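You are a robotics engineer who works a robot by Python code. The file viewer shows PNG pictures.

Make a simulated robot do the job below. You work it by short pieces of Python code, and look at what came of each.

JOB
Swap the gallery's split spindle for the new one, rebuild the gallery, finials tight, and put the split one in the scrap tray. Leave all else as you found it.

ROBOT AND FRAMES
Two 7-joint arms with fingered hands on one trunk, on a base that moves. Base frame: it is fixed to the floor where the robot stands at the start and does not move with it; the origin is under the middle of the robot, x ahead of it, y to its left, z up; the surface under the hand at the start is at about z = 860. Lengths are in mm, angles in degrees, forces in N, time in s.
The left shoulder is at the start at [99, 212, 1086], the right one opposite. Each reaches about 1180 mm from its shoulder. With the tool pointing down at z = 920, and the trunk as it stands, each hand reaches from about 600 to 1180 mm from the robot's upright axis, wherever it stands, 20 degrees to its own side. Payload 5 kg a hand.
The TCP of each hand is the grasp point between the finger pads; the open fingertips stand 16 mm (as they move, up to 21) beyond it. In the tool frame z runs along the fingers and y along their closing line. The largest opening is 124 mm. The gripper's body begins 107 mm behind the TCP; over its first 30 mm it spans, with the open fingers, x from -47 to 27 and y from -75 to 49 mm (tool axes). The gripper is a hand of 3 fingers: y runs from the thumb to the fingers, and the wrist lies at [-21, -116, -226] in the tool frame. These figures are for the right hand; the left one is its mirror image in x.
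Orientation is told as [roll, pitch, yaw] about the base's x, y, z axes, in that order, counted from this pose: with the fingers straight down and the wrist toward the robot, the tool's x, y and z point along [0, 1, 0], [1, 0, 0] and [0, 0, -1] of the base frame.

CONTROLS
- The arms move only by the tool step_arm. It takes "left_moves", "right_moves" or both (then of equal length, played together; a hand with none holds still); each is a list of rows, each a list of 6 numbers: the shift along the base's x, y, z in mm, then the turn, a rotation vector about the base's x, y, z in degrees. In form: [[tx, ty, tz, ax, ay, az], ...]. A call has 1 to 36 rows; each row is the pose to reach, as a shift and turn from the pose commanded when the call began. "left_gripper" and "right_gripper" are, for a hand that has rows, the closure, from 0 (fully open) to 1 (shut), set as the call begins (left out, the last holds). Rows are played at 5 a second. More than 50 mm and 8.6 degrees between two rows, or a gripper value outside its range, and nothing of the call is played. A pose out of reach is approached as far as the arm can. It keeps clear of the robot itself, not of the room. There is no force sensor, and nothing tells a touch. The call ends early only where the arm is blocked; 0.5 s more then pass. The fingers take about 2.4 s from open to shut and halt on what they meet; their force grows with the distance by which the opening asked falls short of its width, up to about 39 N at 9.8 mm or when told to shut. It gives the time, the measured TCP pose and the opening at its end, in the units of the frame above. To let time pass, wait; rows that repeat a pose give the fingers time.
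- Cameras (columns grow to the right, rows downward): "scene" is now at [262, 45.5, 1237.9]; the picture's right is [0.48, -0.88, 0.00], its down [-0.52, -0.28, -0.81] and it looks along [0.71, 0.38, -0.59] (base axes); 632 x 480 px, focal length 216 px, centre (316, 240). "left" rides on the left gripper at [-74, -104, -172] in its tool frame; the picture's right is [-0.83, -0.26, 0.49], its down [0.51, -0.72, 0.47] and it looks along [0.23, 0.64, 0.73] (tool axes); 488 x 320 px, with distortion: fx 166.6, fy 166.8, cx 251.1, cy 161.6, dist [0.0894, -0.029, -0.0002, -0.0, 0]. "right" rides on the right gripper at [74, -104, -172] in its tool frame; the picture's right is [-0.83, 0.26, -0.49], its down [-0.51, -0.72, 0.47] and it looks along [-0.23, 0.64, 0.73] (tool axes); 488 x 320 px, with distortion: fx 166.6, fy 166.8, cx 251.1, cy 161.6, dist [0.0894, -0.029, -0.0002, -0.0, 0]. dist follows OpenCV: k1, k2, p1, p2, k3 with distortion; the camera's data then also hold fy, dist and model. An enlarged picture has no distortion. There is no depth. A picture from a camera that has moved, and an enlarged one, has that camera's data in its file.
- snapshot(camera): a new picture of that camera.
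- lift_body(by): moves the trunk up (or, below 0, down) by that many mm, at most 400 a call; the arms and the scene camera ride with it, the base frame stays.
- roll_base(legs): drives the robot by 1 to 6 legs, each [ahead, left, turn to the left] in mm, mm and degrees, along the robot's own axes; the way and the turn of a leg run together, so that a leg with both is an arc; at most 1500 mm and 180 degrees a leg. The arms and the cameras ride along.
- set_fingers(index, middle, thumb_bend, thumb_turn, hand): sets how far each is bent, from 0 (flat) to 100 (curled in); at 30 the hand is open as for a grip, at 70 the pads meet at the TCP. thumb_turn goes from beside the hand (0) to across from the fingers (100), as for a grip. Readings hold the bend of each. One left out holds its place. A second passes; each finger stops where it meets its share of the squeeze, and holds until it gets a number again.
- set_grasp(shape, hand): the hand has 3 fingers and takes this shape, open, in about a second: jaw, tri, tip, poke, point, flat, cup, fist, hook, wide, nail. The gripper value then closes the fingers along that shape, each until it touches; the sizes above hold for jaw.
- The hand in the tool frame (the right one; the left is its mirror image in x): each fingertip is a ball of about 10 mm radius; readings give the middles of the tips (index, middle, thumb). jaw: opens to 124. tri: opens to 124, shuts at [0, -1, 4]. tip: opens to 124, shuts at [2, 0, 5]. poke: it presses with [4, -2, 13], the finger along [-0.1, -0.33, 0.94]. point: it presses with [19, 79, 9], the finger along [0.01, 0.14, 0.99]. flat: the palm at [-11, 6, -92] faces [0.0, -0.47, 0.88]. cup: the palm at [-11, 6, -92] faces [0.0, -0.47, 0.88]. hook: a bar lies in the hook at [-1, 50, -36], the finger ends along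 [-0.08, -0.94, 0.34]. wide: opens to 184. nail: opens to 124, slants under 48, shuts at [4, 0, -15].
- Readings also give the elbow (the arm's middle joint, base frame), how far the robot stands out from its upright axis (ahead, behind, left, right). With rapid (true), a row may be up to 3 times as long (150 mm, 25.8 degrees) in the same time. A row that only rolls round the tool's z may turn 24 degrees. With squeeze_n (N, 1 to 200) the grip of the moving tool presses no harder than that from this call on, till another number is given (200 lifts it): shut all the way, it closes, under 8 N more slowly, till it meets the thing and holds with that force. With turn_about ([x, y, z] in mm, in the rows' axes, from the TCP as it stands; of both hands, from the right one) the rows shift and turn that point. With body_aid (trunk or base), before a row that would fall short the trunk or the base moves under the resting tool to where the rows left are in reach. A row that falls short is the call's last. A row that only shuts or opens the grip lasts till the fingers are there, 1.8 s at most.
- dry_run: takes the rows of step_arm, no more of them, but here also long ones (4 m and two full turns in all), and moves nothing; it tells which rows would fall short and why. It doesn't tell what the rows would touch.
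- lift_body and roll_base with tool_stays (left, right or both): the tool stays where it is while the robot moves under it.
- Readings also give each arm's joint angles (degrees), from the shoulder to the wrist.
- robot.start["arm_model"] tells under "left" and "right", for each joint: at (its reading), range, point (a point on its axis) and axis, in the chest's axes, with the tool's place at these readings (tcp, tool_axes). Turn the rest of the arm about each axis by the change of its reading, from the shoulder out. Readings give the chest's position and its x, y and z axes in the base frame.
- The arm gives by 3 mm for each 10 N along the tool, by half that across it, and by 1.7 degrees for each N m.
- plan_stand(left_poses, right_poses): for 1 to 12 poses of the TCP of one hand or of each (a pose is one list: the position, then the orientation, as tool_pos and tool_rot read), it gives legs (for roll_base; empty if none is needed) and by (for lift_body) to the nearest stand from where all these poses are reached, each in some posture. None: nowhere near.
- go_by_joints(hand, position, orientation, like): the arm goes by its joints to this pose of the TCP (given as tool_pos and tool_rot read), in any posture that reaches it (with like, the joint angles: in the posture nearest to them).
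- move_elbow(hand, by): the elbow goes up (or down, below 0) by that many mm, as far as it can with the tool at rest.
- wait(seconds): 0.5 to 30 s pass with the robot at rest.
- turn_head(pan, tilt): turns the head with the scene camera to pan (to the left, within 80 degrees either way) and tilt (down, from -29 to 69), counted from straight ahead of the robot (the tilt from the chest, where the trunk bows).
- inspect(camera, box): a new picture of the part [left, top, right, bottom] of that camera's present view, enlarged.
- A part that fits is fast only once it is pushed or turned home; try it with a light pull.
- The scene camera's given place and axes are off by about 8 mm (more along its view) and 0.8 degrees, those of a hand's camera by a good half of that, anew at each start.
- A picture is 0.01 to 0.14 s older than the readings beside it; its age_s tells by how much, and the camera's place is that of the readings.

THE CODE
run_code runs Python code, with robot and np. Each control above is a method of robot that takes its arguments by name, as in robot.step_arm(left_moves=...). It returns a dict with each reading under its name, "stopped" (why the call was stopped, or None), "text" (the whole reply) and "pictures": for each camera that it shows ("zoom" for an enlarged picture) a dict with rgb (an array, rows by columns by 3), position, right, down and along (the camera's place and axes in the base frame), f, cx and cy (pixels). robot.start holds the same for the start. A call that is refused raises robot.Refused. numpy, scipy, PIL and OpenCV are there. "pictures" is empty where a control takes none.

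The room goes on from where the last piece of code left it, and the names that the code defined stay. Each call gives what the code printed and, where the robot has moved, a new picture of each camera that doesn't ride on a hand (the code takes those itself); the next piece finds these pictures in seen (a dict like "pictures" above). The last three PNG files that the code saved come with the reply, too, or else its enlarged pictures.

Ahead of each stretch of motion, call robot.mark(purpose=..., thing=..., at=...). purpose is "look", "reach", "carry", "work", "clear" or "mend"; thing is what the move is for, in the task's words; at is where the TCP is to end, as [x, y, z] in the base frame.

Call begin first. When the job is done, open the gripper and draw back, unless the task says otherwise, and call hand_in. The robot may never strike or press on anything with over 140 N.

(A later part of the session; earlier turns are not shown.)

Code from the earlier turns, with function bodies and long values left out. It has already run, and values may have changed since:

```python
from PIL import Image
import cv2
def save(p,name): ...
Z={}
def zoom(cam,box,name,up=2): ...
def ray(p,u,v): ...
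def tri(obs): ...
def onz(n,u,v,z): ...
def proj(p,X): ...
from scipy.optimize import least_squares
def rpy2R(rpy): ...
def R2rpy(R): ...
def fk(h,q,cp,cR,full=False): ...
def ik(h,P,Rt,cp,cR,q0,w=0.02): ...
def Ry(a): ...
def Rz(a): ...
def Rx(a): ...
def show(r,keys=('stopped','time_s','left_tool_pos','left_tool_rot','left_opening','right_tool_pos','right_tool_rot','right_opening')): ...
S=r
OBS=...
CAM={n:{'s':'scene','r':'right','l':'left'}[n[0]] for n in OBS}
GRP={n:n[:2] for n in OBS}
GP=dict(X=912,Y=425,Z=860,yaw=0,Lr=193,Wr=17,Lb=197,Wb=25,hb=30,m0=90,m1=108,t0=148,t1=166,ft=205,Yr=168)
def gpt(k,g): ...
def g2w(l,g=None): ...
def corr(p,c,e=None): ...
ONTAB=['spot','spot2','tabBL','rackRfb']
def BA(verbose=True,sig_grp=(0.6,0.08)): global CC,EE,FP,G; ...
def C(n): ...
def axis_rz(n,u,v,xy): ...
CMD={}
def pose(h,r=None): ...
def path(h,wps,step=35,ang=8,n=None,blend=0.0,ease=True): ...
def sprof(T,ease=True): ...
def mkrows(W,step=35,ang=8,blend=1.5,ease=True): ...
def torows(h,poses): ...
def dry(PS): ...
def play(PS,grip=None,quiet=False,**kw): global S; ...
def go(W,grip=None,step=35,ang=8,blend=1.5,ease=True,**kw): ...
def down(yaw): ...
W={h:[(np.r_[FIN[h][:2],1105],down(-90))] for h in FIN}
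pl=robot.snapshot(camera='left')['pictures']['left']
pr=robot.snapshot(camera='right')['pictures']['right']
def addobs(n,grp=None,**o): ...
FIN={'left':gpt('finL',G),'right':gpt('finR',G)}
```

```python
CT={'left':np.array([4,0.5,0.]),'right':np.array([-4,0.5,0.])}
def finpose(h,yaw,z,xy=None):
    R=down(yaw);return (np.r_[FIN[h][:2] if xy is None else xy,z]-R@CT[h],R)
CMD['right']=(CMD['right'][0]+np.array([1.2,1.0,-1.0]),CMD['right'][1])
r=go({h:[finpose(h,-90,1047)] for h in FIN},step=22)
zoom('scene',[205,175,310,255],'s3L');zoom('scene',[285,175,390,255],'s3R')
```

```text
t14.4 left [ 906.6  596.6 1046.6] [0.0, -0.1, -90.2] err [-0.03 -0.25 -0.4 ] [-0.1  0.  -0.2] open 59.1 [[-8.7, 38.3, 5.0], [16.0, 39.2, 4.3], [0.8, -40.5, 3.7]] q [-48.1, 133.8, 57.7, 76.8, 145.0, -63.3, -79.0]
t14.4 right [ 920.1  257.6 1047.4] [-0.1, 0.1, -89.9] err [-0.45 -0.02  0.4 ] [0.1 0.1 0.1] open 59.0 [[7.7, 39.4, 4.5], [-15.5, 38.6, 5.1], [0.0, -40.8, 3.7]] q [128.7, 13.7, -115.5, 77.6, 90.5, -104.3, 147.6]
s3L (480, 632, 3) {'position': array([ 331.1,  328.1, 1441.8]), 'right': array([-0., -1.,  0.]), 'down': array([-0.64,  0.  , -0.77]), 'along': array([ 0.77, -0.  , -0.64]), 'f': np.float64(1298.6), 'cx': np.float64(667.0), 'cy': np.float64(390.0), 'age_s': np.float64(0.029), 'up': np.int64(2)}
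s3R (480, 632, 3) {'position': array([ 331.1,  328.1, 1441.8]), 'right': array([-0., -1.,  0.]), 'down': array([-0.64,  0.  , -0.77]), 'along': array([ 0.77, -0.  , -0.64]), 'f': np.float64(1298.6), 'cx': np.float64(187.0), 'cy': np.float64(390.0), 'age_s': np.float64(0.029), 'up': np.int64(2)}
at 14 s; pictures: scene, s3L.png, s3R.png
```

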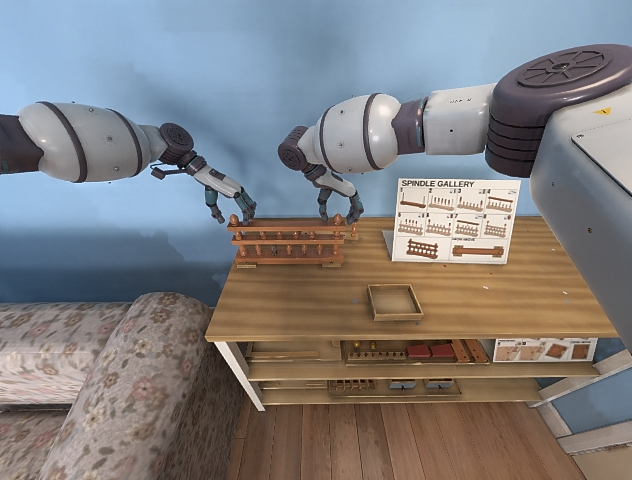

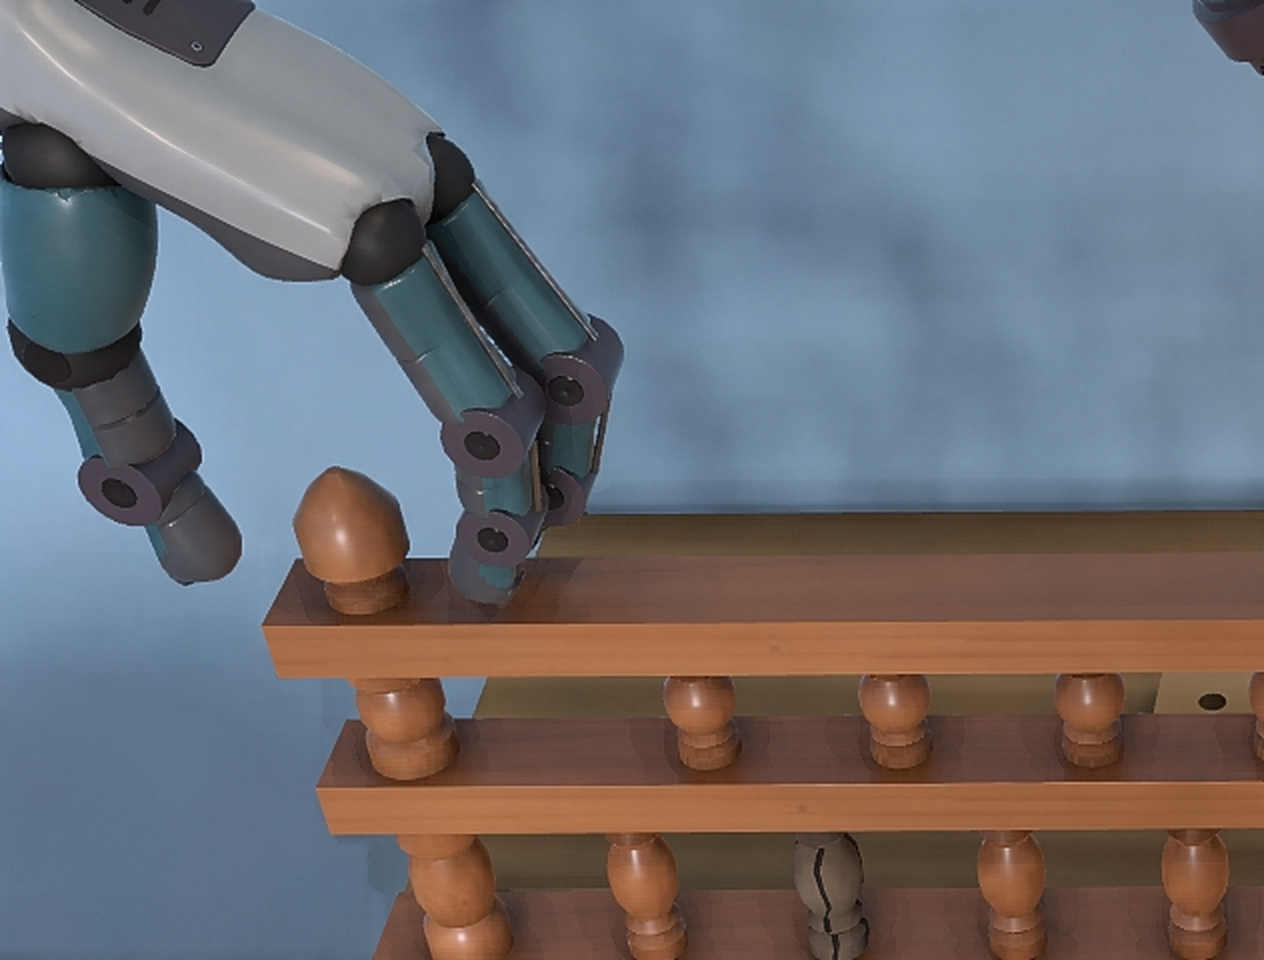

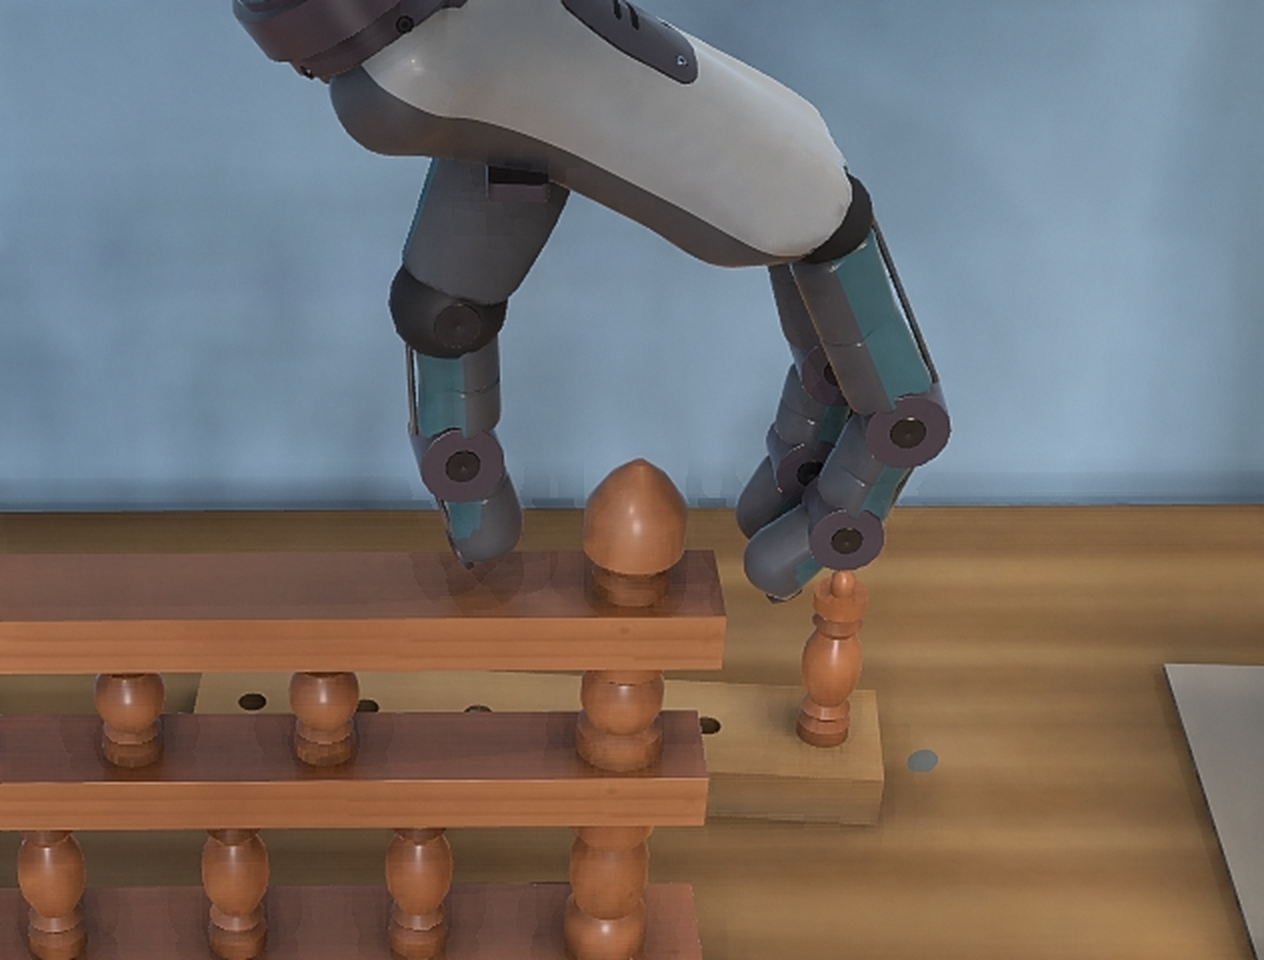

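```python
def tips(h,r=None):
    r=r or S;p,R=pose(h,r);return p+np.array(r[h+'_fingertips'])@R.T
print(proj(C('s3L'),tips('left')),proj(C('s3R'),tips('right')))
print(proj(C('s3L'),FIN['left']),proj(C('s3R'),FIN['right']))
def intool(n,u,v,h,x,r=None):
    p,R=pose(h,r);o,d=ray(C(n),u,v);o=R.T@(o-p);d=R.T@d;return o+d*(x-o[0])/d[0]
for nm,u,v,x in[('PIP mid',908,431,-28),('DIP mid',846,541,-26),('tip mid',778,565,-16),('PIP idx',831,374,-3),('DIP idx',812,471,-2),('thumb IP',462,465,-12),('thumb MP',457,326,-14),('thumb tip',488,527,0),('knuckle',835,225,-22),('palm',740,266,-20)]:
    print(nm,intool('s3R',u,v,'right',x))
for nm,u,v,x in[('PIP idx',482,445,-20),('DIP idx',492,540,-19),('tip idx',483,568,-8),('thumb IP',119,492,-12),('thumb tip',204,546,0)]:
    print(nm,intool('s3L',u,v,'left',x))
S3=S
```

```text
[[479.9  559.13]
 [506.02 505.44]
 [198.66 533.89]] [[773.67 497.13]
 [780.29 546.8 ]
 [484.86 509.22]]
[334.2  467.75] [640.72 459.66]
PIP mid [-28.    65.21 -39.51]
DIP mid [-26.    53.84  -4.1 ]
tip mid [-16.    38.49  10.74]
PIP idx [ -3.    48.63 -41.23]
DIP idx [ -2.    47.15 -10.41]
thumb IP [-12.   -47.86 -18.39]
thumb MP [-14.   -50.18 -61.47]
thumb tip [  0.   -39.76   9.57]
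knuckle [-22.    41.03 -94.41]
palm [-20.    19.23 -82.07]
PIP idx [-20.    51.06 -38.39]
DIP idx [-19.    47.04  -8.38]
tip idx [-8.   38.23  8.41]
thumb IP [-12.   -50.81 -18.33]
thumb tip [  0.   -39.74   7.13]
at 14 s; pictures: none, as the robot has not moved
```

```python
import inspect as _i
src_prior=True
def BA(verbose=True,sig_grp=(0.6,0.08)):
    global G,CC,FP,EE
    free=sorted({k for o in OBS.values() for k in o if gpt(k,GP) is None})
    free=[k for k in free if len({GRP[n] for n in OBS if k in OBS[n]})>=2]
    grps=sorted(set(GRP.values()));gk=list(GP)
    x0=np.r_[[GP[k] for k in gk],np.zeros(18),np.zeros(6*len(grps)),np.concatenate([tri([(n,*OBS[n][k]) for n in OBS if k in OBS[n]])[0] for k in free])]
    def un(x):
        g=dict(zip(gk,x));i=len(gk);cc=dict(zip(('scene','left','right'),x[i:i+18].reshape(3,6)));i+=18
        ee=dict(zip(grps,x[i:i+6*len(grps)].reshape(-1,6)));i+=6*len(grps)
        return g,cc,ee,dict(zip(free,x[i:].reshape(-1,3)))
    def f(x,rep=False):
        g,cc,ee,fp=un(x);res=[]
        for n,o in OBS.items():
            q=corr(Z[n],cc[CAM[n]],ee[GRP[n]])
            ks=[k for k in o if k in fp or gpt(k,GP) is not None]
            X=np.array([fp[k] if k in fp else gpt(k,g) for k in ks]);d=proj(q,X)-np.array([o[k] for k in ks])
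            if rep and np.abs(d).max()>2.5: print(n,'rms %.2f'%np.sqrt((d**2).mean()),[(k,np.round(e,1)) for k,e in zip(ks,d) if np.abs(e).max()>2.5])
            res.append(d.ravel()/1.2)
        res.append(cc['scene']/np.array([4,4,8,.5,.5,.5]))
        for h in('left','right'): res.append(cc[h]/np.array([2.5,2.5,4.5,.3,.3,.3]))
        for k in grps: res.append(ee[k]/np.repeat(sig_grp,3)/(2 if k[1]=='0' else 1))
        res.append([(fp[k][2]-g['Z'])/0.4 for k in ONTAB if k in fp]+[(g['Z']-860)/0.7])
        return np.concatenate(res)
    s=least_squares(f,x0,loss='soft_l1',f_scale=2,x_scale='jac')
    G,CC,EE,FP=un(s.x)
    sd=np.sqrt(np.diag(np.linalg.inv(s.jac.T@s.jac)));gs,cs,_,_=un(sd)
    if verbose:
        f(s.x,True);print({k:(round(float(v),2),round(float(gs[k]),2)) for k,v in G.items()})
        for k in CC: print(k,CC[k],cs[k])
del OBS['l2']['finL'],OBS['l2']['basLft']
BA()
FIN={'left':gpt('finL',G),'right':gpt('finR',G)};print(FIN)
r=play({h:[finpose(h,-90,1049)]*5 for h in FIN},grip=dict(left=1,right=1),squeeze_n=25)
print(r['left_bend'],r['right_bend'])
def circ(h,r=None):
    t=np.array((r or S)[h+'_fingertips'])[:,:2]
    A=np.c_[2*t,np.ones(3)];s=np.linalg.solve(A,(t**2).sum(1));c=s[:2];rad=np.sqrt(s[2]+c@c)
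    p,R=pose(h,r);return c,rad,(p+R@np.r_[c,4.5])
for h in FIN: print(h,circ(h))
zoom('scene',[205,175,310,255],'s4L');zoom('scene',[285,175,390,255],'s4R')
```

```text
r0b rms 1.11 [('topRft', array([ 2.4, -2.7]))]
{'X': (913.47, 0.71), 'Y': (426.52, 0.7), 'Z': (859.75, 0.69), 'yaw': (0.99, 0.13), 'Lr': (194.41, 0.39), 'Wr': (15.74, 0.13), 'Lb': (199.24, 0.42), 'Wb': (24.7, 0.18), 'hb': (29.3, 0.35), 'm0': (89.68, 0.42), 'm1': (106.86, 0.41), 't0': (147.23, 0.48), 't1': (164.5, 0.49), 'ft': (205.44, 0.57), 'Yr': (169.4, 0.37)}
scene [ 2.73 -0.3  -6.93  0.02 -0.35 -0.3 ] [1.47 1.35 1.61 0.1  0.12 0.1 ]
left [-2.12 -1.3   0.19 -0.16 -0.2  -0.08] [1.15 1.21 1.5  0.13 0.1  0.11]
right [ 2.55  0.81 -2.06 -0.45  0.1   0.27] [0.87 0.97 1.24 0.1  0.11 0.11]
{'left': array([ 910.55,  595.9 , 1065.19]), 'right': array([ 916.4 ,  257.14, 1065.19])}
t15.8 left [ 905.8  596.2 1048.8] [0.0, -0.1, -90.2] err [-0.75 -0.2  -0.2 ] [-0.1  0.  -0.2] open 27.7 [[-8.2, 20.3, 5.1], [14.7, 20.4, 4.9], [0.4, -27.2, 3.5]] q [-48.0, 133.8, 57.7, 76.9, 145.0, -63.4, -78.9]
t15.8 right [ 919.8  256.4 1049.3] [-0.1, 0.0, -89.9] err [-0.6  -1.24  0.3 ] [-0.   0.1  0.1] open 21.1 [[7.8, 18.6, 6.4], [-15.2, 20.2, 4.7], [-0.6, -24.1, 3.9]] q [128.8, 13.8, -115.4, 77.6, 90.5, -104.4, 147.5]
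[64.0, 63.0, 59.0, 100.0] [63.0, 63.0, 62.0, 100.0]
left (array([ 3.35, -2.14]), np.float64(25.23511526712001), array([ 909.16,  598.32, 1044.3 ]))
right (array([-5.12, -1.03]), np.float64(23.504701546739803), array([ 914.67,  257.43, 1044.81]))
s4L (480, 632, 3) {'position': array([ 331.3,  327.6, 1441.7]), 'right': array([-0., -1., -0.]), 'down': array([-0.64,  0.  , -0.77]), 'along': array([ 0.77, -0.  , -0.64]), 'f': np.float64(1298.6), 'cx': np.float64(667.0), 'cy': np.float64(390.0), 'age_s': np.float64(0.038), 'up': np.int64(2)}
s4R (480, 632, 3) {'position': array([ 331.2,  327.5, 1441.8]), 'right': array([-0., -1., -0.]), 'down': array([-0.64,  0.  , -0.77]), 'along': array([ 0.77, -0.  , -0.64]), 'f': np.float64(1298.6), 'cx': np.float64(187.0), 'cy': np.float64(390.0), 'age_s': np.float64(0.038), 'up': np.int64(2)}
at 16 s; pictures: scene, s4L.png, s4R.png
```

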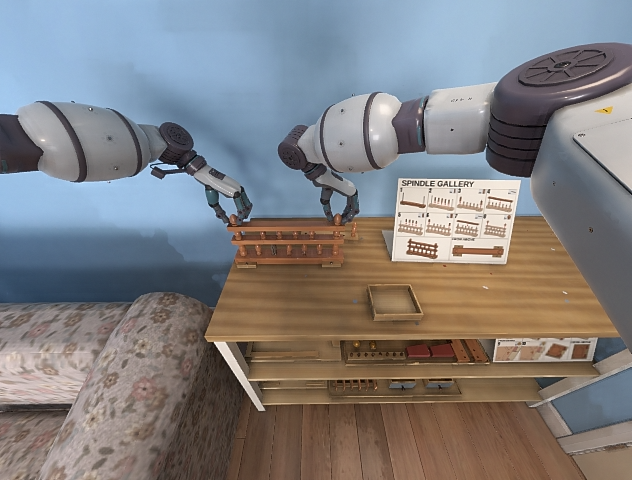

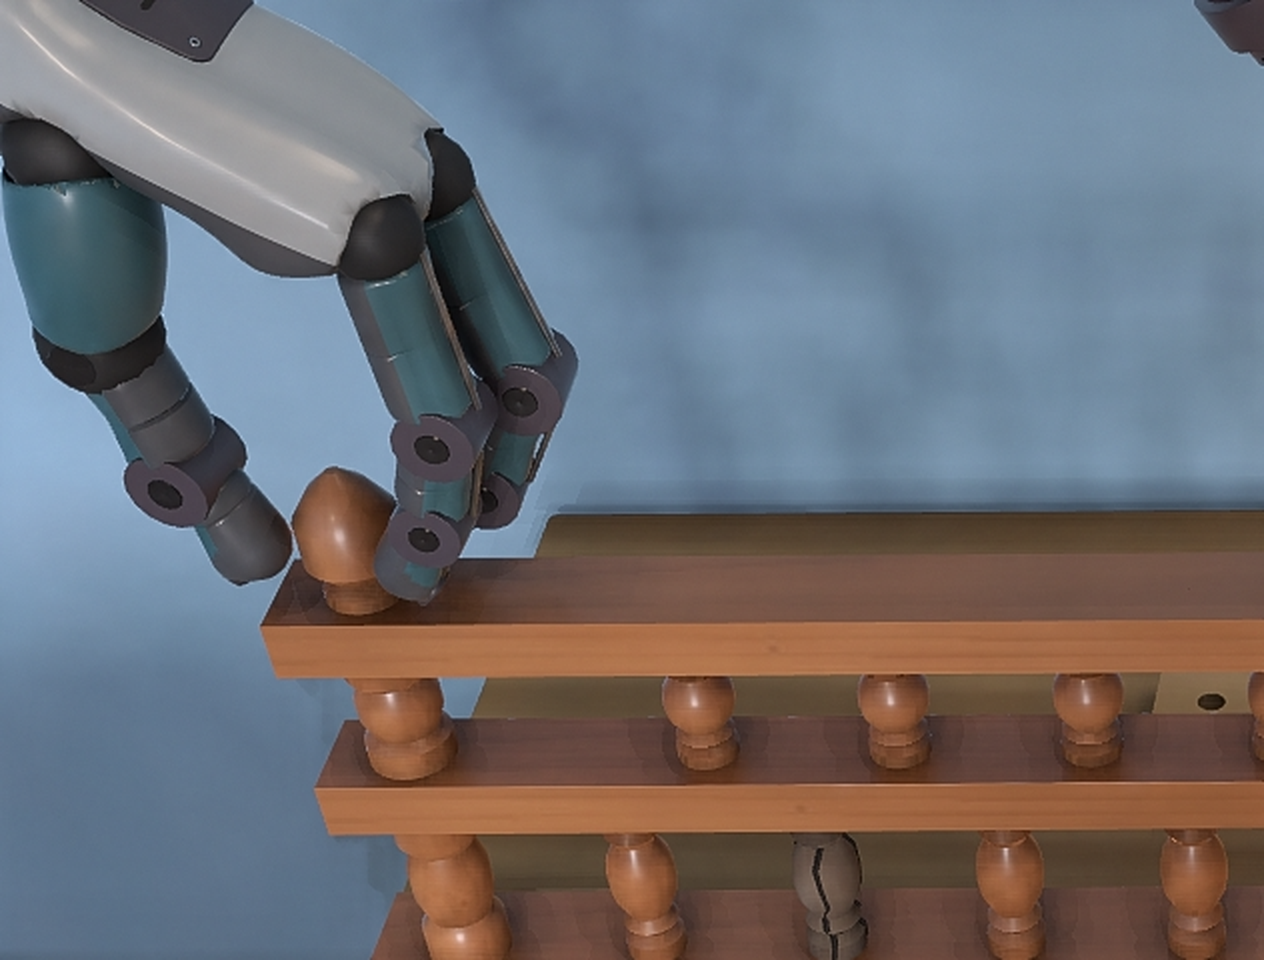

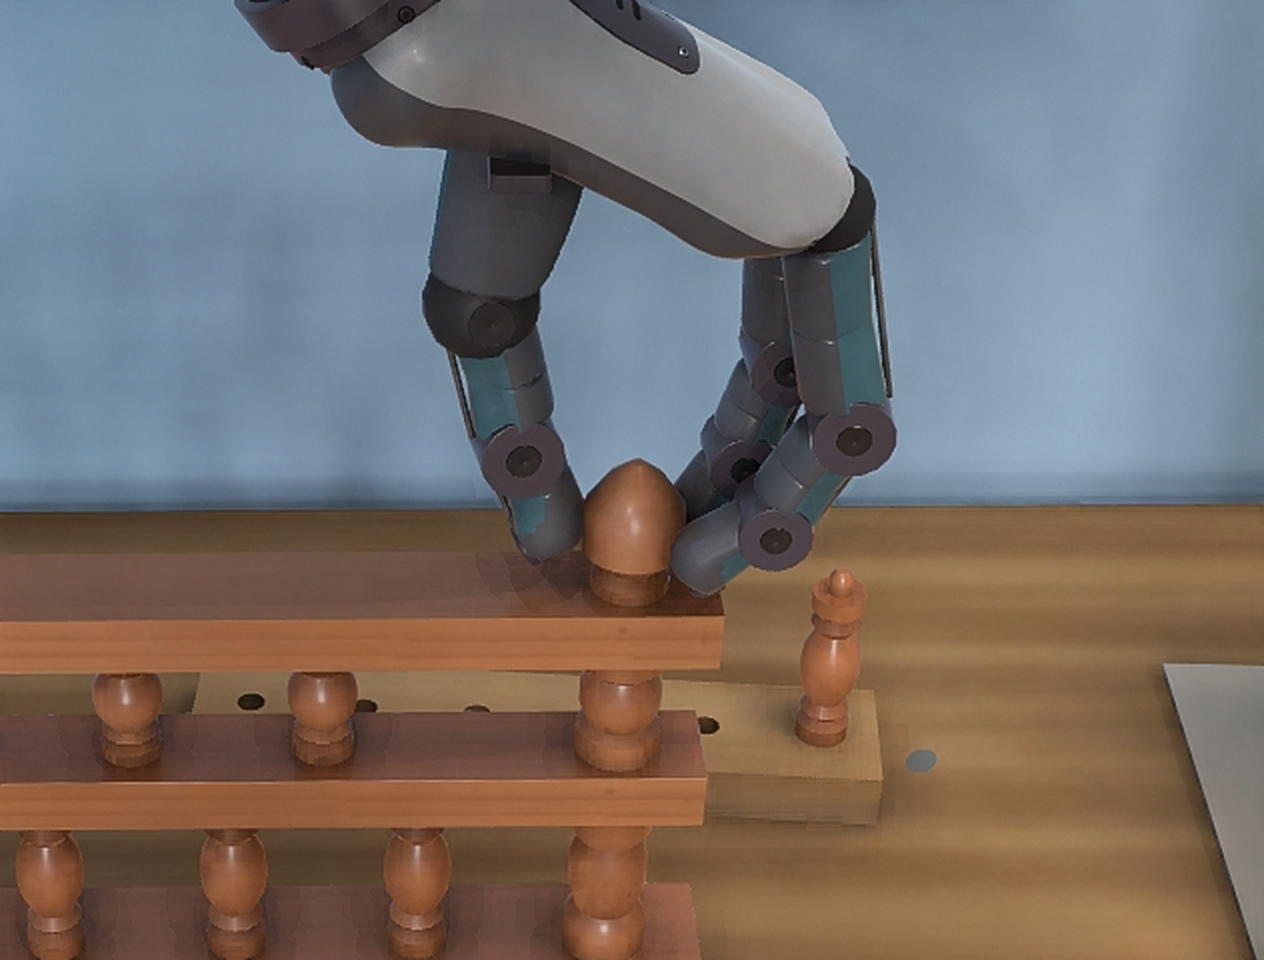

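```python
r=robot.snapshot(camera='left');print(r.keys());print(r['text'])
zoom('left',[215,150,305,260],'l4');zoom('scene',[212,195,262,233],'s4L2')
```

```text
dict_keys(['stopped', 'text', 'taken', 'pictures'])
taken
l4 (321, 488, 3) {'position': array([ 833.2,  700.1, 1219.3]), 'right': array([-0.83,  0.26, -0.49]), 'down': array([ 0.51,  0.72, -0.47]), 'along': array([ 0.23, -0.64, -0.73]), 'f': np.float64(498.3), 'cx': np.float64(217.7), 'cy': np.float64(34.5), 'age_s': np.float64(0.042), 'up': np.int64(2)}
s4L2 (480, 632, 3) {'position': array([ 331.2,  327.5, 1441.8]), 'right': array([-0., -1., -0.]), 'down': array([-0.64,  0.  , -0.77]), 'along': array([ 0.77, -0.  , -0.64]), 'f': np.float64(2734.0), 'cx': np.float64(1313.9), 'cy': np.float64(568.4), 'age_s': np.float64(0.038), 'up': np.int64(2)}
at 16 s; pictures: l4.png, s4L2.png
```

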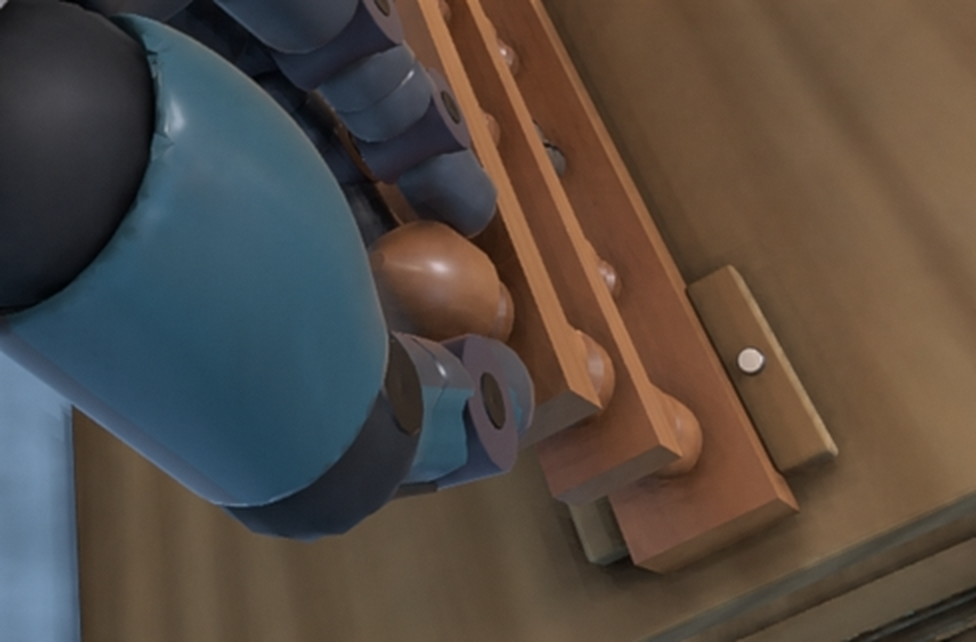

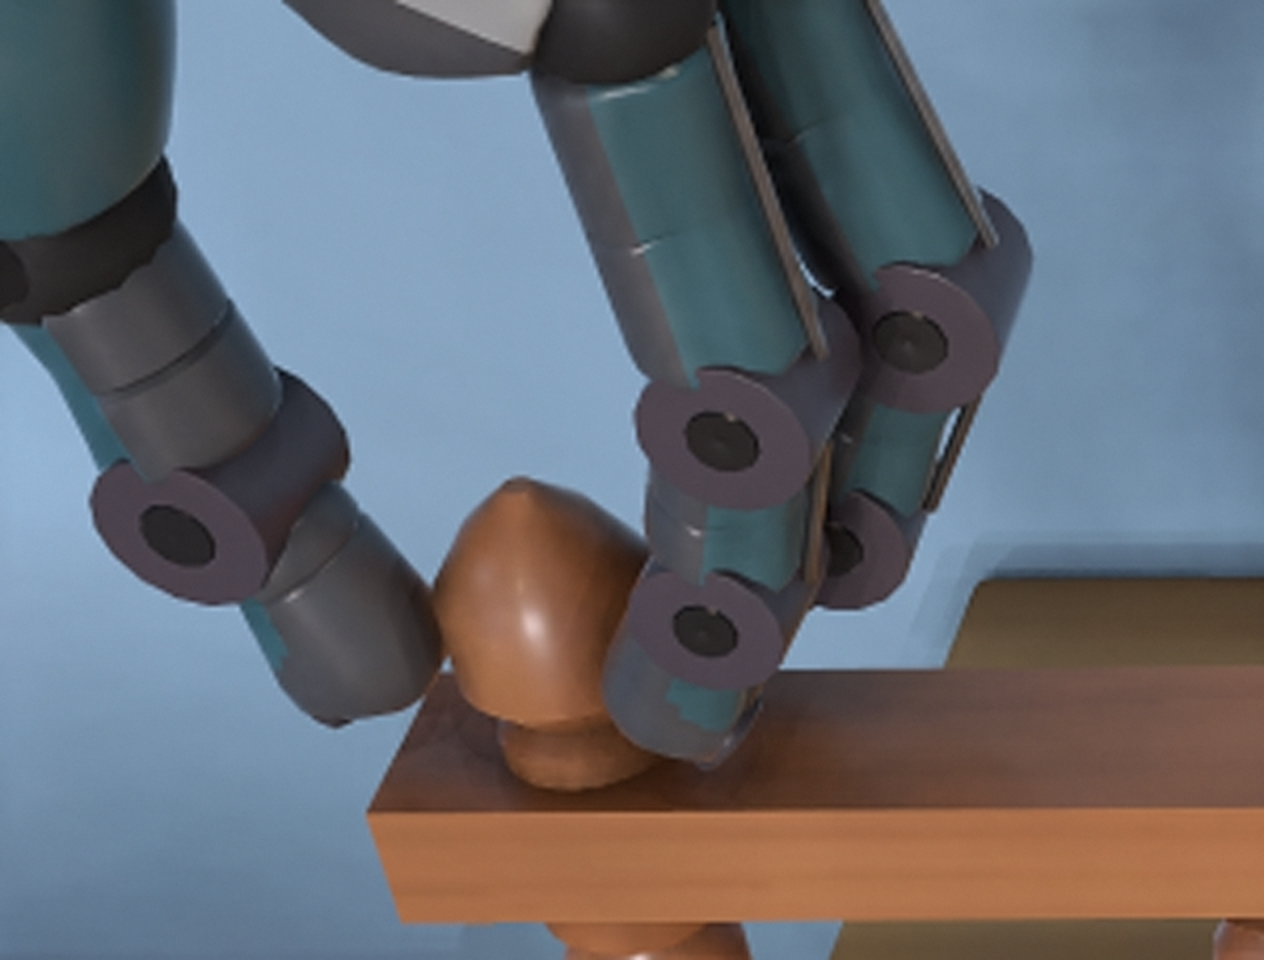

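```python
robot.mark(purpose='work',thing='unscrew the two finials',at=[916,258,1050])
AX={'left':np.array([910.4,596.4]),'right':np.array([916.1,257.5])}
def stroke(y0,y1,z0,z1,hs=('left','right'),ang=8.4,**kw):
    ss=sprof(abs(y1-y0)/ang)
    zz0=z0 if isinstance(z0,dict) else {h:z0 for h in hs};zz1=z1 if isinstance(z1,dict) else {h:z1 for h in hs}
    return play({h:[finpose(h,y0+(y1-y0)*s,zz0[h]+(zz1[h]-zz0[h])*s,AX[h]) for s in ss] for h in hs},**kw)
def fins(tag):
    a=zoom2('scene',[209,194,262,247],tag+'L');b=zoom2('scene',[312,194,365,247],tag+'R')
    im=np.hstack([a['rgb'][:,76:556],b['rgb'][:,76:556]]);Image.fromarray(im).resize((1440,720),Image.LANCZOS).save(tag+'.png')
def zoom2(cam,box,name):
    p=robot.inspect(camera=cam,box=list(box))['pictures']['zoom'];Z[name]=p;p['up']=1;return p
fins('s5a')
r=stroke(-90,0,1049,1049.5)
for h in FIN: print(h,circ(h))
fins('s5b')
```

```text
t19.3 left [ 911.1  592.5 1048.3] [-0.1, -0.2, 0.1] err [ 1.2  0.1 -1.2] [-0.1 -0.2  0.1] open 18.5 [[-8.9, 16.4, 5.2], [16.1, 15.2, 3.5], [0.0, -21.0, 3.1]] q [-23.5, 143.7, 24.7, 105.2, 72.9, -29.7, 76.1]
t19.3 right [ 916.3  262.3 1048.2] [-0.3, -0.2, 0.1] err [ 0.7  0.8 -1.3] [-0.3 -0.2  0.1] open 15.3 [[10.5, 15.2, 4.8], [-15.7, 18.1, 5.3], [-0.7, -19.9, 3.0]] q [133.5, 32.7, -118.3, 102.6, 64.7, -58.5, 80.3]
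left (array([ 2.81, -0.57]), np.float64(20.621564750237066), array([ 910.54,  595.31, 1043.79]))
right (array([-4.38,  0.61]), np.float64(20.8364179102031), array([ 916.93,  257.9 , 1043.73]))
at 19 s; pictures: scene, s5a.png, s5b.png
```

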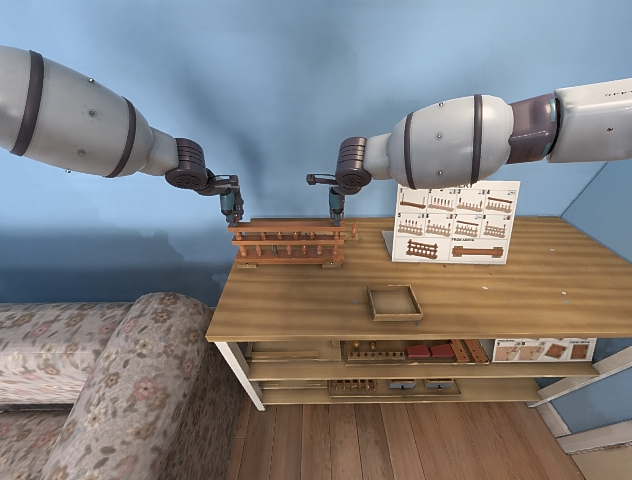

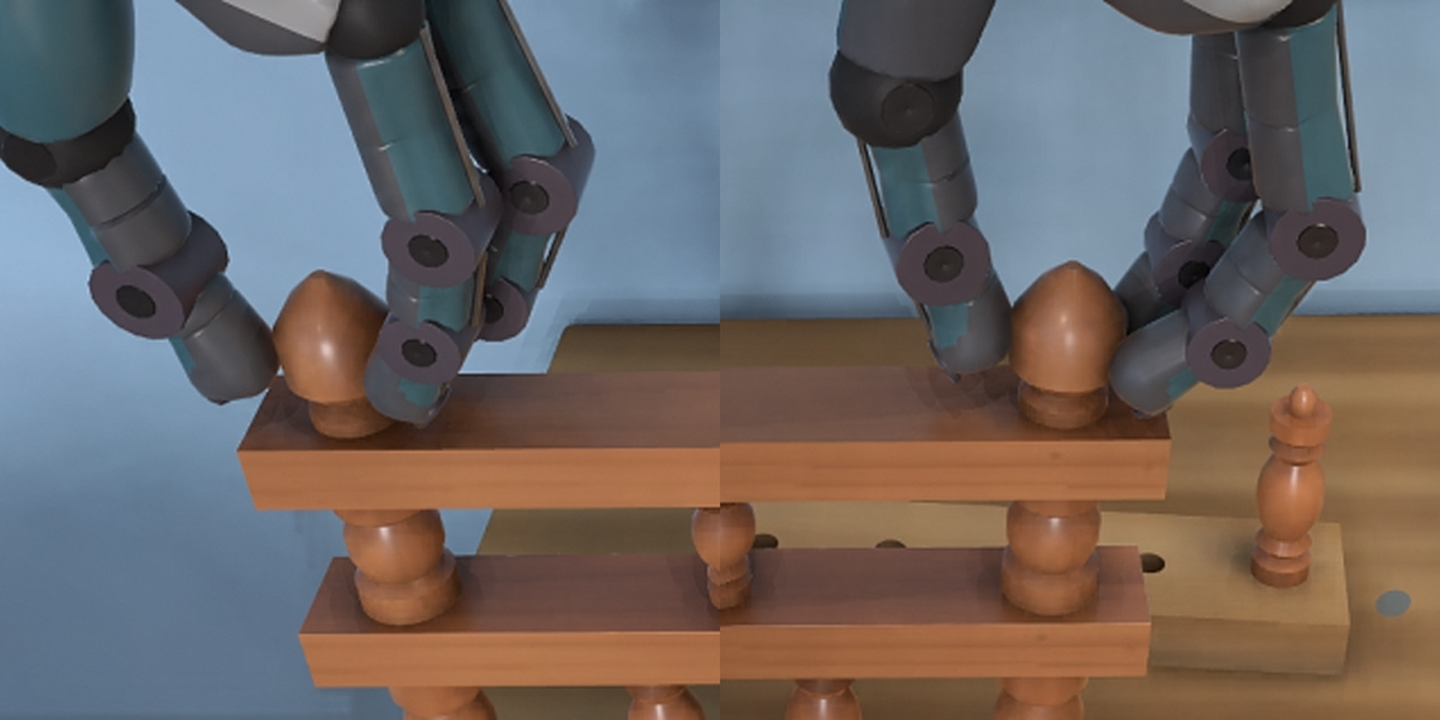

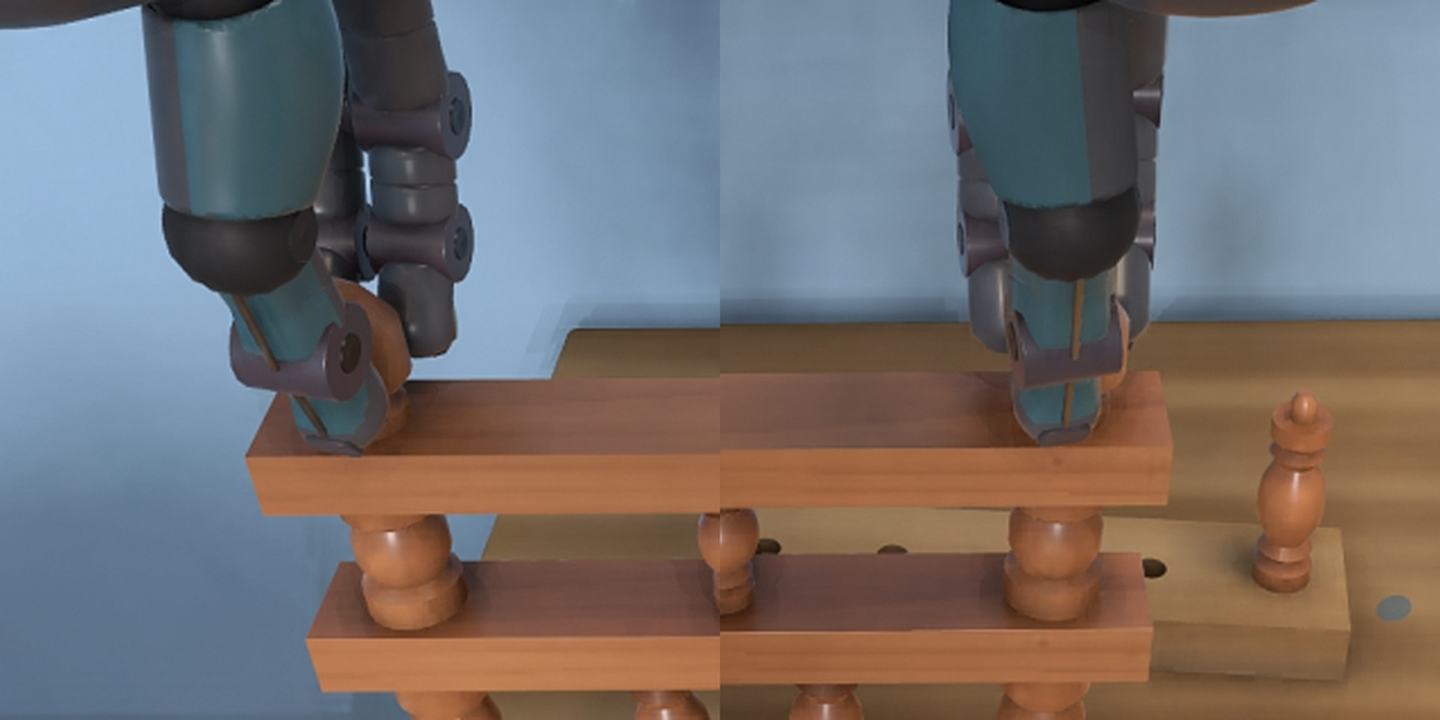

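```python
zoom('left',[215,150,305,260],'l5');zoom('right',[195,150,285,260],'r5')
ss=sprof(90/8.4)
dry({h:[finpose(h,90*s,1050,AX[h]) for s in ss] for h in FIN});print(S['left_elbow'],S['right_elbow'],S['left_bend'],S['right_bend'],S['chest position'])
```

```text
l5 (321, 488, 3) {'position': array([ 806.6,  518.7, 1219.1]), 'right': array([-0.26, -0.83, -0.49]), 'down': array([-0.72,  0.5 , -0.48]), 'along': array([ 0.64,  0.23, -0.73]), 'f': np.float64(498.3), 'cx': np.float64(217.7), 'cy': np.float64(34.5), 'age_s': np.float64(0.042), 'up': np.int64(2)}
r5 (321, 488, 3) {'position': array([ 810.6,  336. , 1219.5]), 'right': array([ 0.26, -0.83,  0.5 ]), 'down': array([-0.72, -0.51, -0.47]), 'along': array([ 0.64, -0.24, -0.73]), 'f': np.float64(498.3), 'cx': np.float64(276.4), 'cy': np.float64(34.5), 'age_s': np.float64(0.039), 'up': np.int64(2)}
every row is in reach
left fingertips at the last pose, as now bent (base frame): [[923.0, 612.0, 1045.0], [898.0, 612.0, 1046.0], [915.0, 575.0, 1047.0]]
right fingertips at the last pose, as now bent (base frame): [[901.0, 271.0, 1045.0], [927.0, 274.0, 1046.0], [911.0, 236.0, 1048.0]]
[489.2, 809.8, 1532.2] [574.7, -117.9, 1418.8] [67.0, 66.0, 62.0, 100.0] [66.0, 65.0, 64.0, 100.0] [162.9, 330.3, 1291.8]
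at 19 s; pictures: scene, l5.png, r5.png
```

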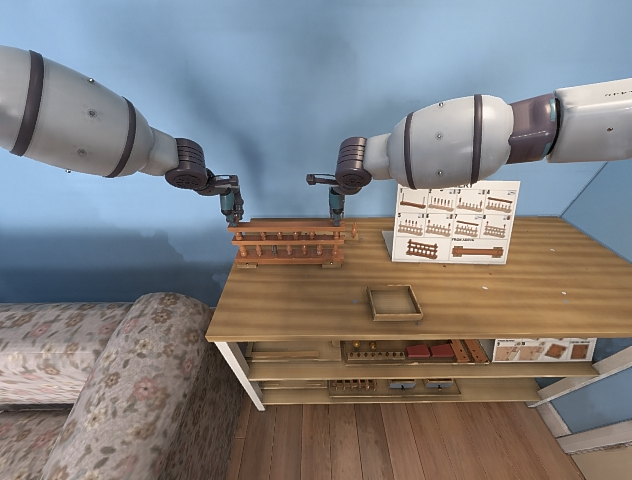

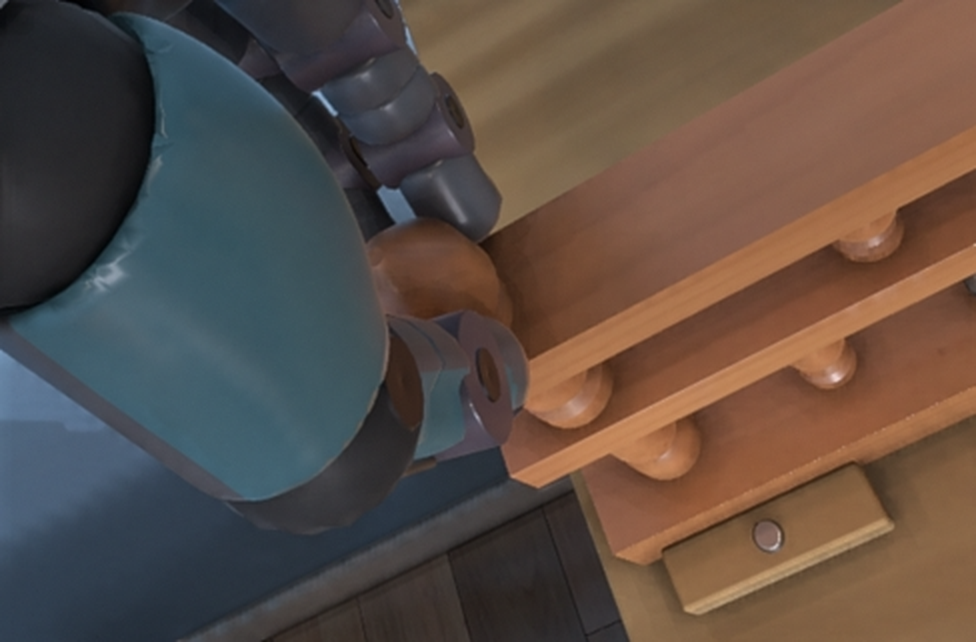

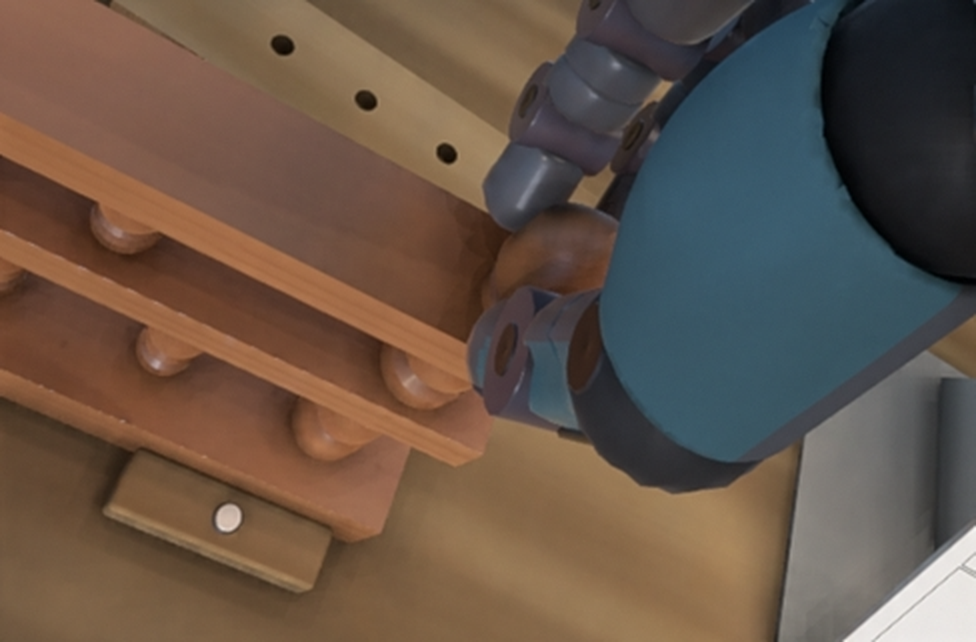

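```python
r=stroke(0,90,1049.5,1050.2)
for h in FIN: print(h,circ(h))
fins('s6')
```

```text
t22.4 left [ 914.9  596.2 1048.3] [0.1, -0.1, 90.1] err [ 0.5  0.3 -1.9] [0.1 0.1 0.1] open 16.7 [[-8.4, 15.3, 5.0], [15.8, 15.6, 5.2], [0.0, -21.0, 3.1]] q [-48.7, 146.9, 61.1, 87.6, 82.5, -101.0, 139.6]
t22.4 right [ 911.   256.2 1048.9] [-0.1, -0.2, 90.1] err [-1.1 -0.8 -1.3] [ 0.2 -0.1  0.1] open 14.9 [[9.6, 14.0, 5.0], [-14.8, 18.0, 4.9], [-0.4, -20.9, 2.3]] q [117.0, 35.9, -97.2, 79.7, 123.9, -61.7, -55.5]
left (array([ 3.9 , -0.97]), np.float64(20.40214400354996), array([ 910.99,  595.23, 1043.81]))
right (array([-5.32, -0.61]), np.float64(20.881585211495036), array([ 916.33,  255.62, 1044.41]))
at 22 s; pictures: scene, s6.png
```

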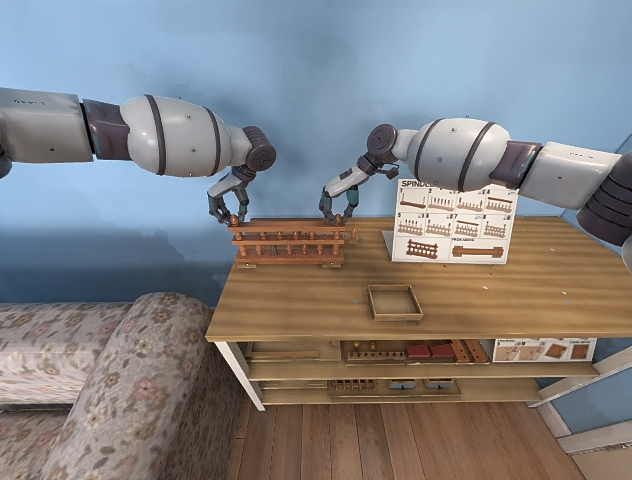

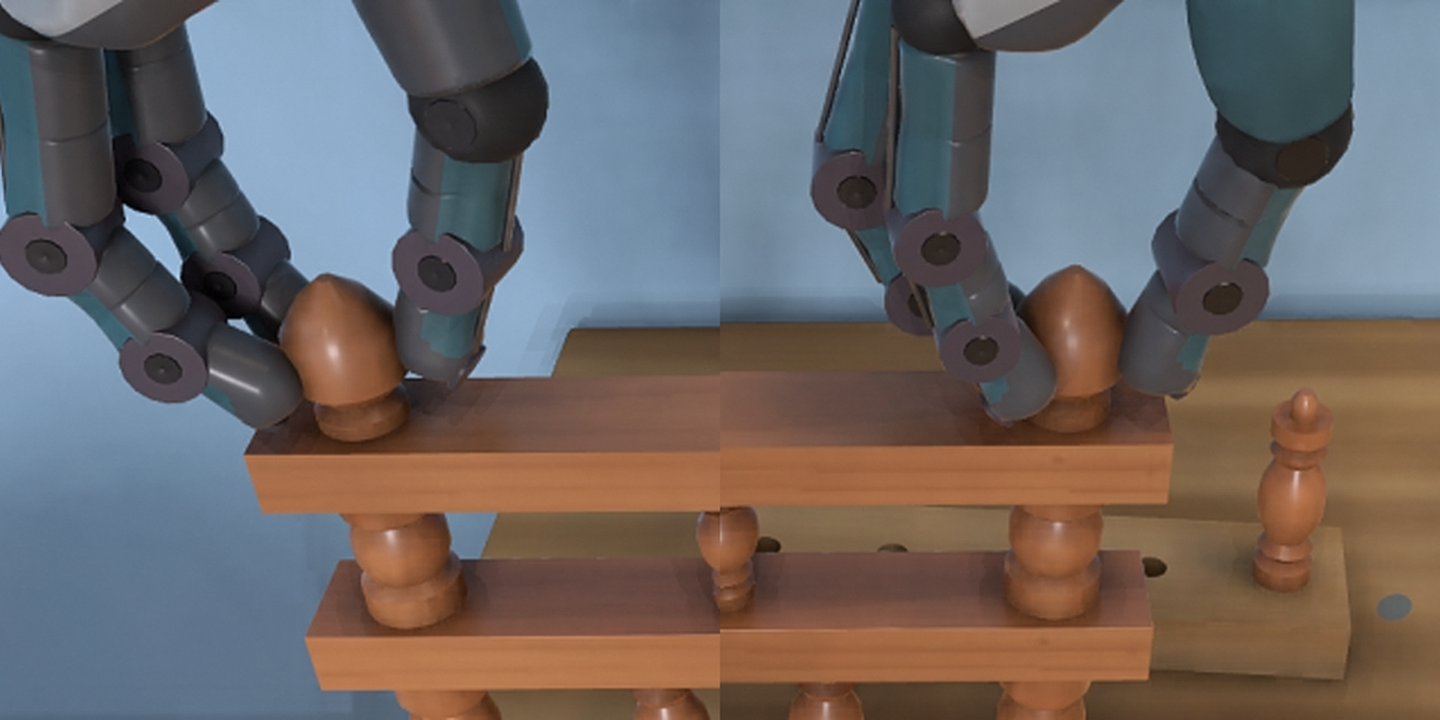

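```python
zoom2('left',[215,150,305,260],'l6');zoom2('right',[195,150,285,260],'r6')
def crop(n,b,s=4,enh=True):
    a=Z[n]['rgb'][b[1]:b[3],b[0]:b[2]]
    a=cv2.resize(a,None,fx=s,fy=s,interpolation=cv2.INTER_CUBIC)
    if enh:
        g=a.astype(np.float32);bl=cv2.GaussianBlur(g,(0,0),5*s);a=np.clip((cv2.GaussianBlur(g,(0,0),s*0.7)-bl)*4+bl*1.1,0,255).astype(np.uint8)
    return a
top=np.hstack([crop(n,(175,95,275,185)) for n in('l4','l5','l6')])
bot=np.hstack([crop(n,(225,90,325,180)) for n in('r5','r5','r6')])
Image.fromarray(np.vstack([top,bot])).save('a.png')
def shift(n0,n1,b,m=14):
    f=lambda n:cv2.resize(cv2.cvtColor(Z[n]['rgb'],cv2.COLOR_RGB2LAB)[...,2].astype(np.float32)+0.3*cv2.cvtColor(Z[n]['rgb'],cv2.COLOR_RGB2LAB)[...,0],None,fx=8,fy=8,interpolation=cv2.INTER_CUBIC)
    A,B=f(n0),f(n1);t=A[b[1]*8:b[3]*8,b[0]*8:b[2]*8];w=B[(b[1]-m)*8:(b[3]+m)*8,(b[0]-m)*8:(b[2]+m)*8]
    c=cv2.matchTemplate(w,t,cv2.TM_CCOEFF_NORMED);_,mx,_,l=cv2.minMaxLoc(c);return np.array(l)/8-m,round(mx,3)
def rise(tag):
    a=shift('s5aL',tag+'L',(277,172,303,192));b=shift('s5aL',tag+'L',(225,302,290,350))
    c=shift('s5aR',tag+'R',(298,166,324,186));d=shift('s5aR',tag+'R',(330,296,390,345))
    print('rise mm L %.2f R %.2f'%((b[0][1]-a[0][1])/2.3,(d[0][1]-c[0][1])/2.3),a,b,c,d)
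rise('s6')
Image.fromarray(np.vstack([np.hstack([crop(t+'L',(245,165,365,305),3),crop(t+'R',(250,160,370,300),3)]) for t in('s5a','s6')])).save('b.png')
```

```text
Traceback (most recent call last):
  File "code23", line 20, in <module>
    rise('s6')
    ~~~~^^^^^^
  File "code23", line 17, in rise
    a=shift('s5aL',tag+'L',(277,172,303,192));b=shift('s5aL',tag+'L',(225,302,290,350))
  File "code23", line 15, in shift
    c=cv2.matchTemplate(w,t,cv2.TM_CCOEFF_NORMED);_,mx,_,l=cv2.minMaxLoc(c);return np.array(l)/8-m,round(mx,3)
cv2.error: OpenCV(4.12.0) /io/opencv/modules/imgproc/src/templmatch.cpp:1168: error: (-215:Assertion failed) (depth == CV_8U || depth == CV_32F) && type == _templ.type() && _img.dims() <= 2 in function 'matchTemplate'
at 22 s; pictures: a.png
```

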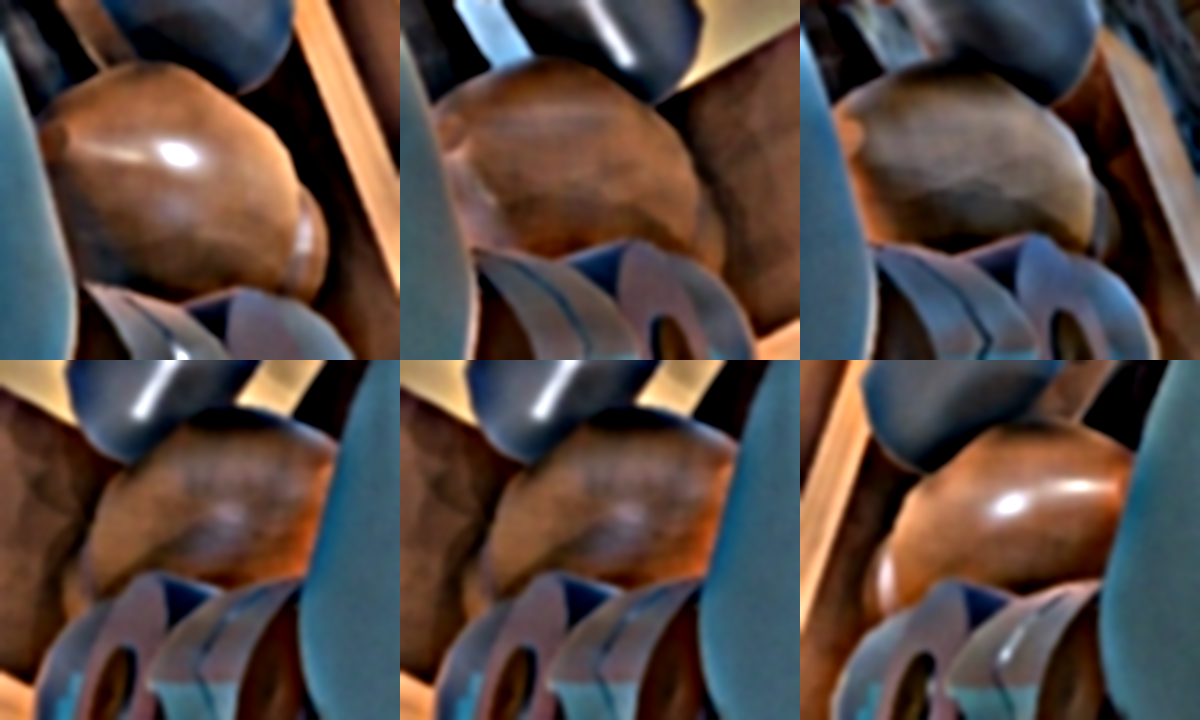

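```python
def shift(n0,n1,b,m=14):
    def f(n):
        l=cv2.cvtColor(Z[n]['rgb'],cv2.COLOR_RGB2LAB).astype(np.float32)
        return cv2.resize((l[...,2]+0.3*l[...,0]).astype(np.float32),None,fx=8,fy=8,interpolation=cv2.INTER_CUBIC)
    A,B=f(n0),f(n1);t=A[b[1]*8:b[3]*8,b[0]*8:b[2]*8];w=B[(b[1]-m)*8:(b[3]+m)*8,(b[0]-m)*8:(b[2]+m)*8]
    c=cv2.matchTemplate(w,t,cv2.TM_CCOEFF_NORMED);_,mx,_,l=cv2.minMaxLoc(c);return np.array(l)/8-m,round(mx,3)
rise('s6')
Image.fromarray(np.vstack([np.hstack([crop(t+'L',(225,165,365,305),4,False),crop(t+'R',(250,160,390,300),4,False)]) for t in('s5a','s6')])).save('b.png')
```

```text
rise mm L 0.00 R -0.05 (array([4.38, 2.25]), 0.954) (array([4.38, 2.25]), 0.999) (array([3.  , 3.12]), 0.963) (array([1.62, 3.  ]), 0.976)
at 22 s; pictures: b.png
```

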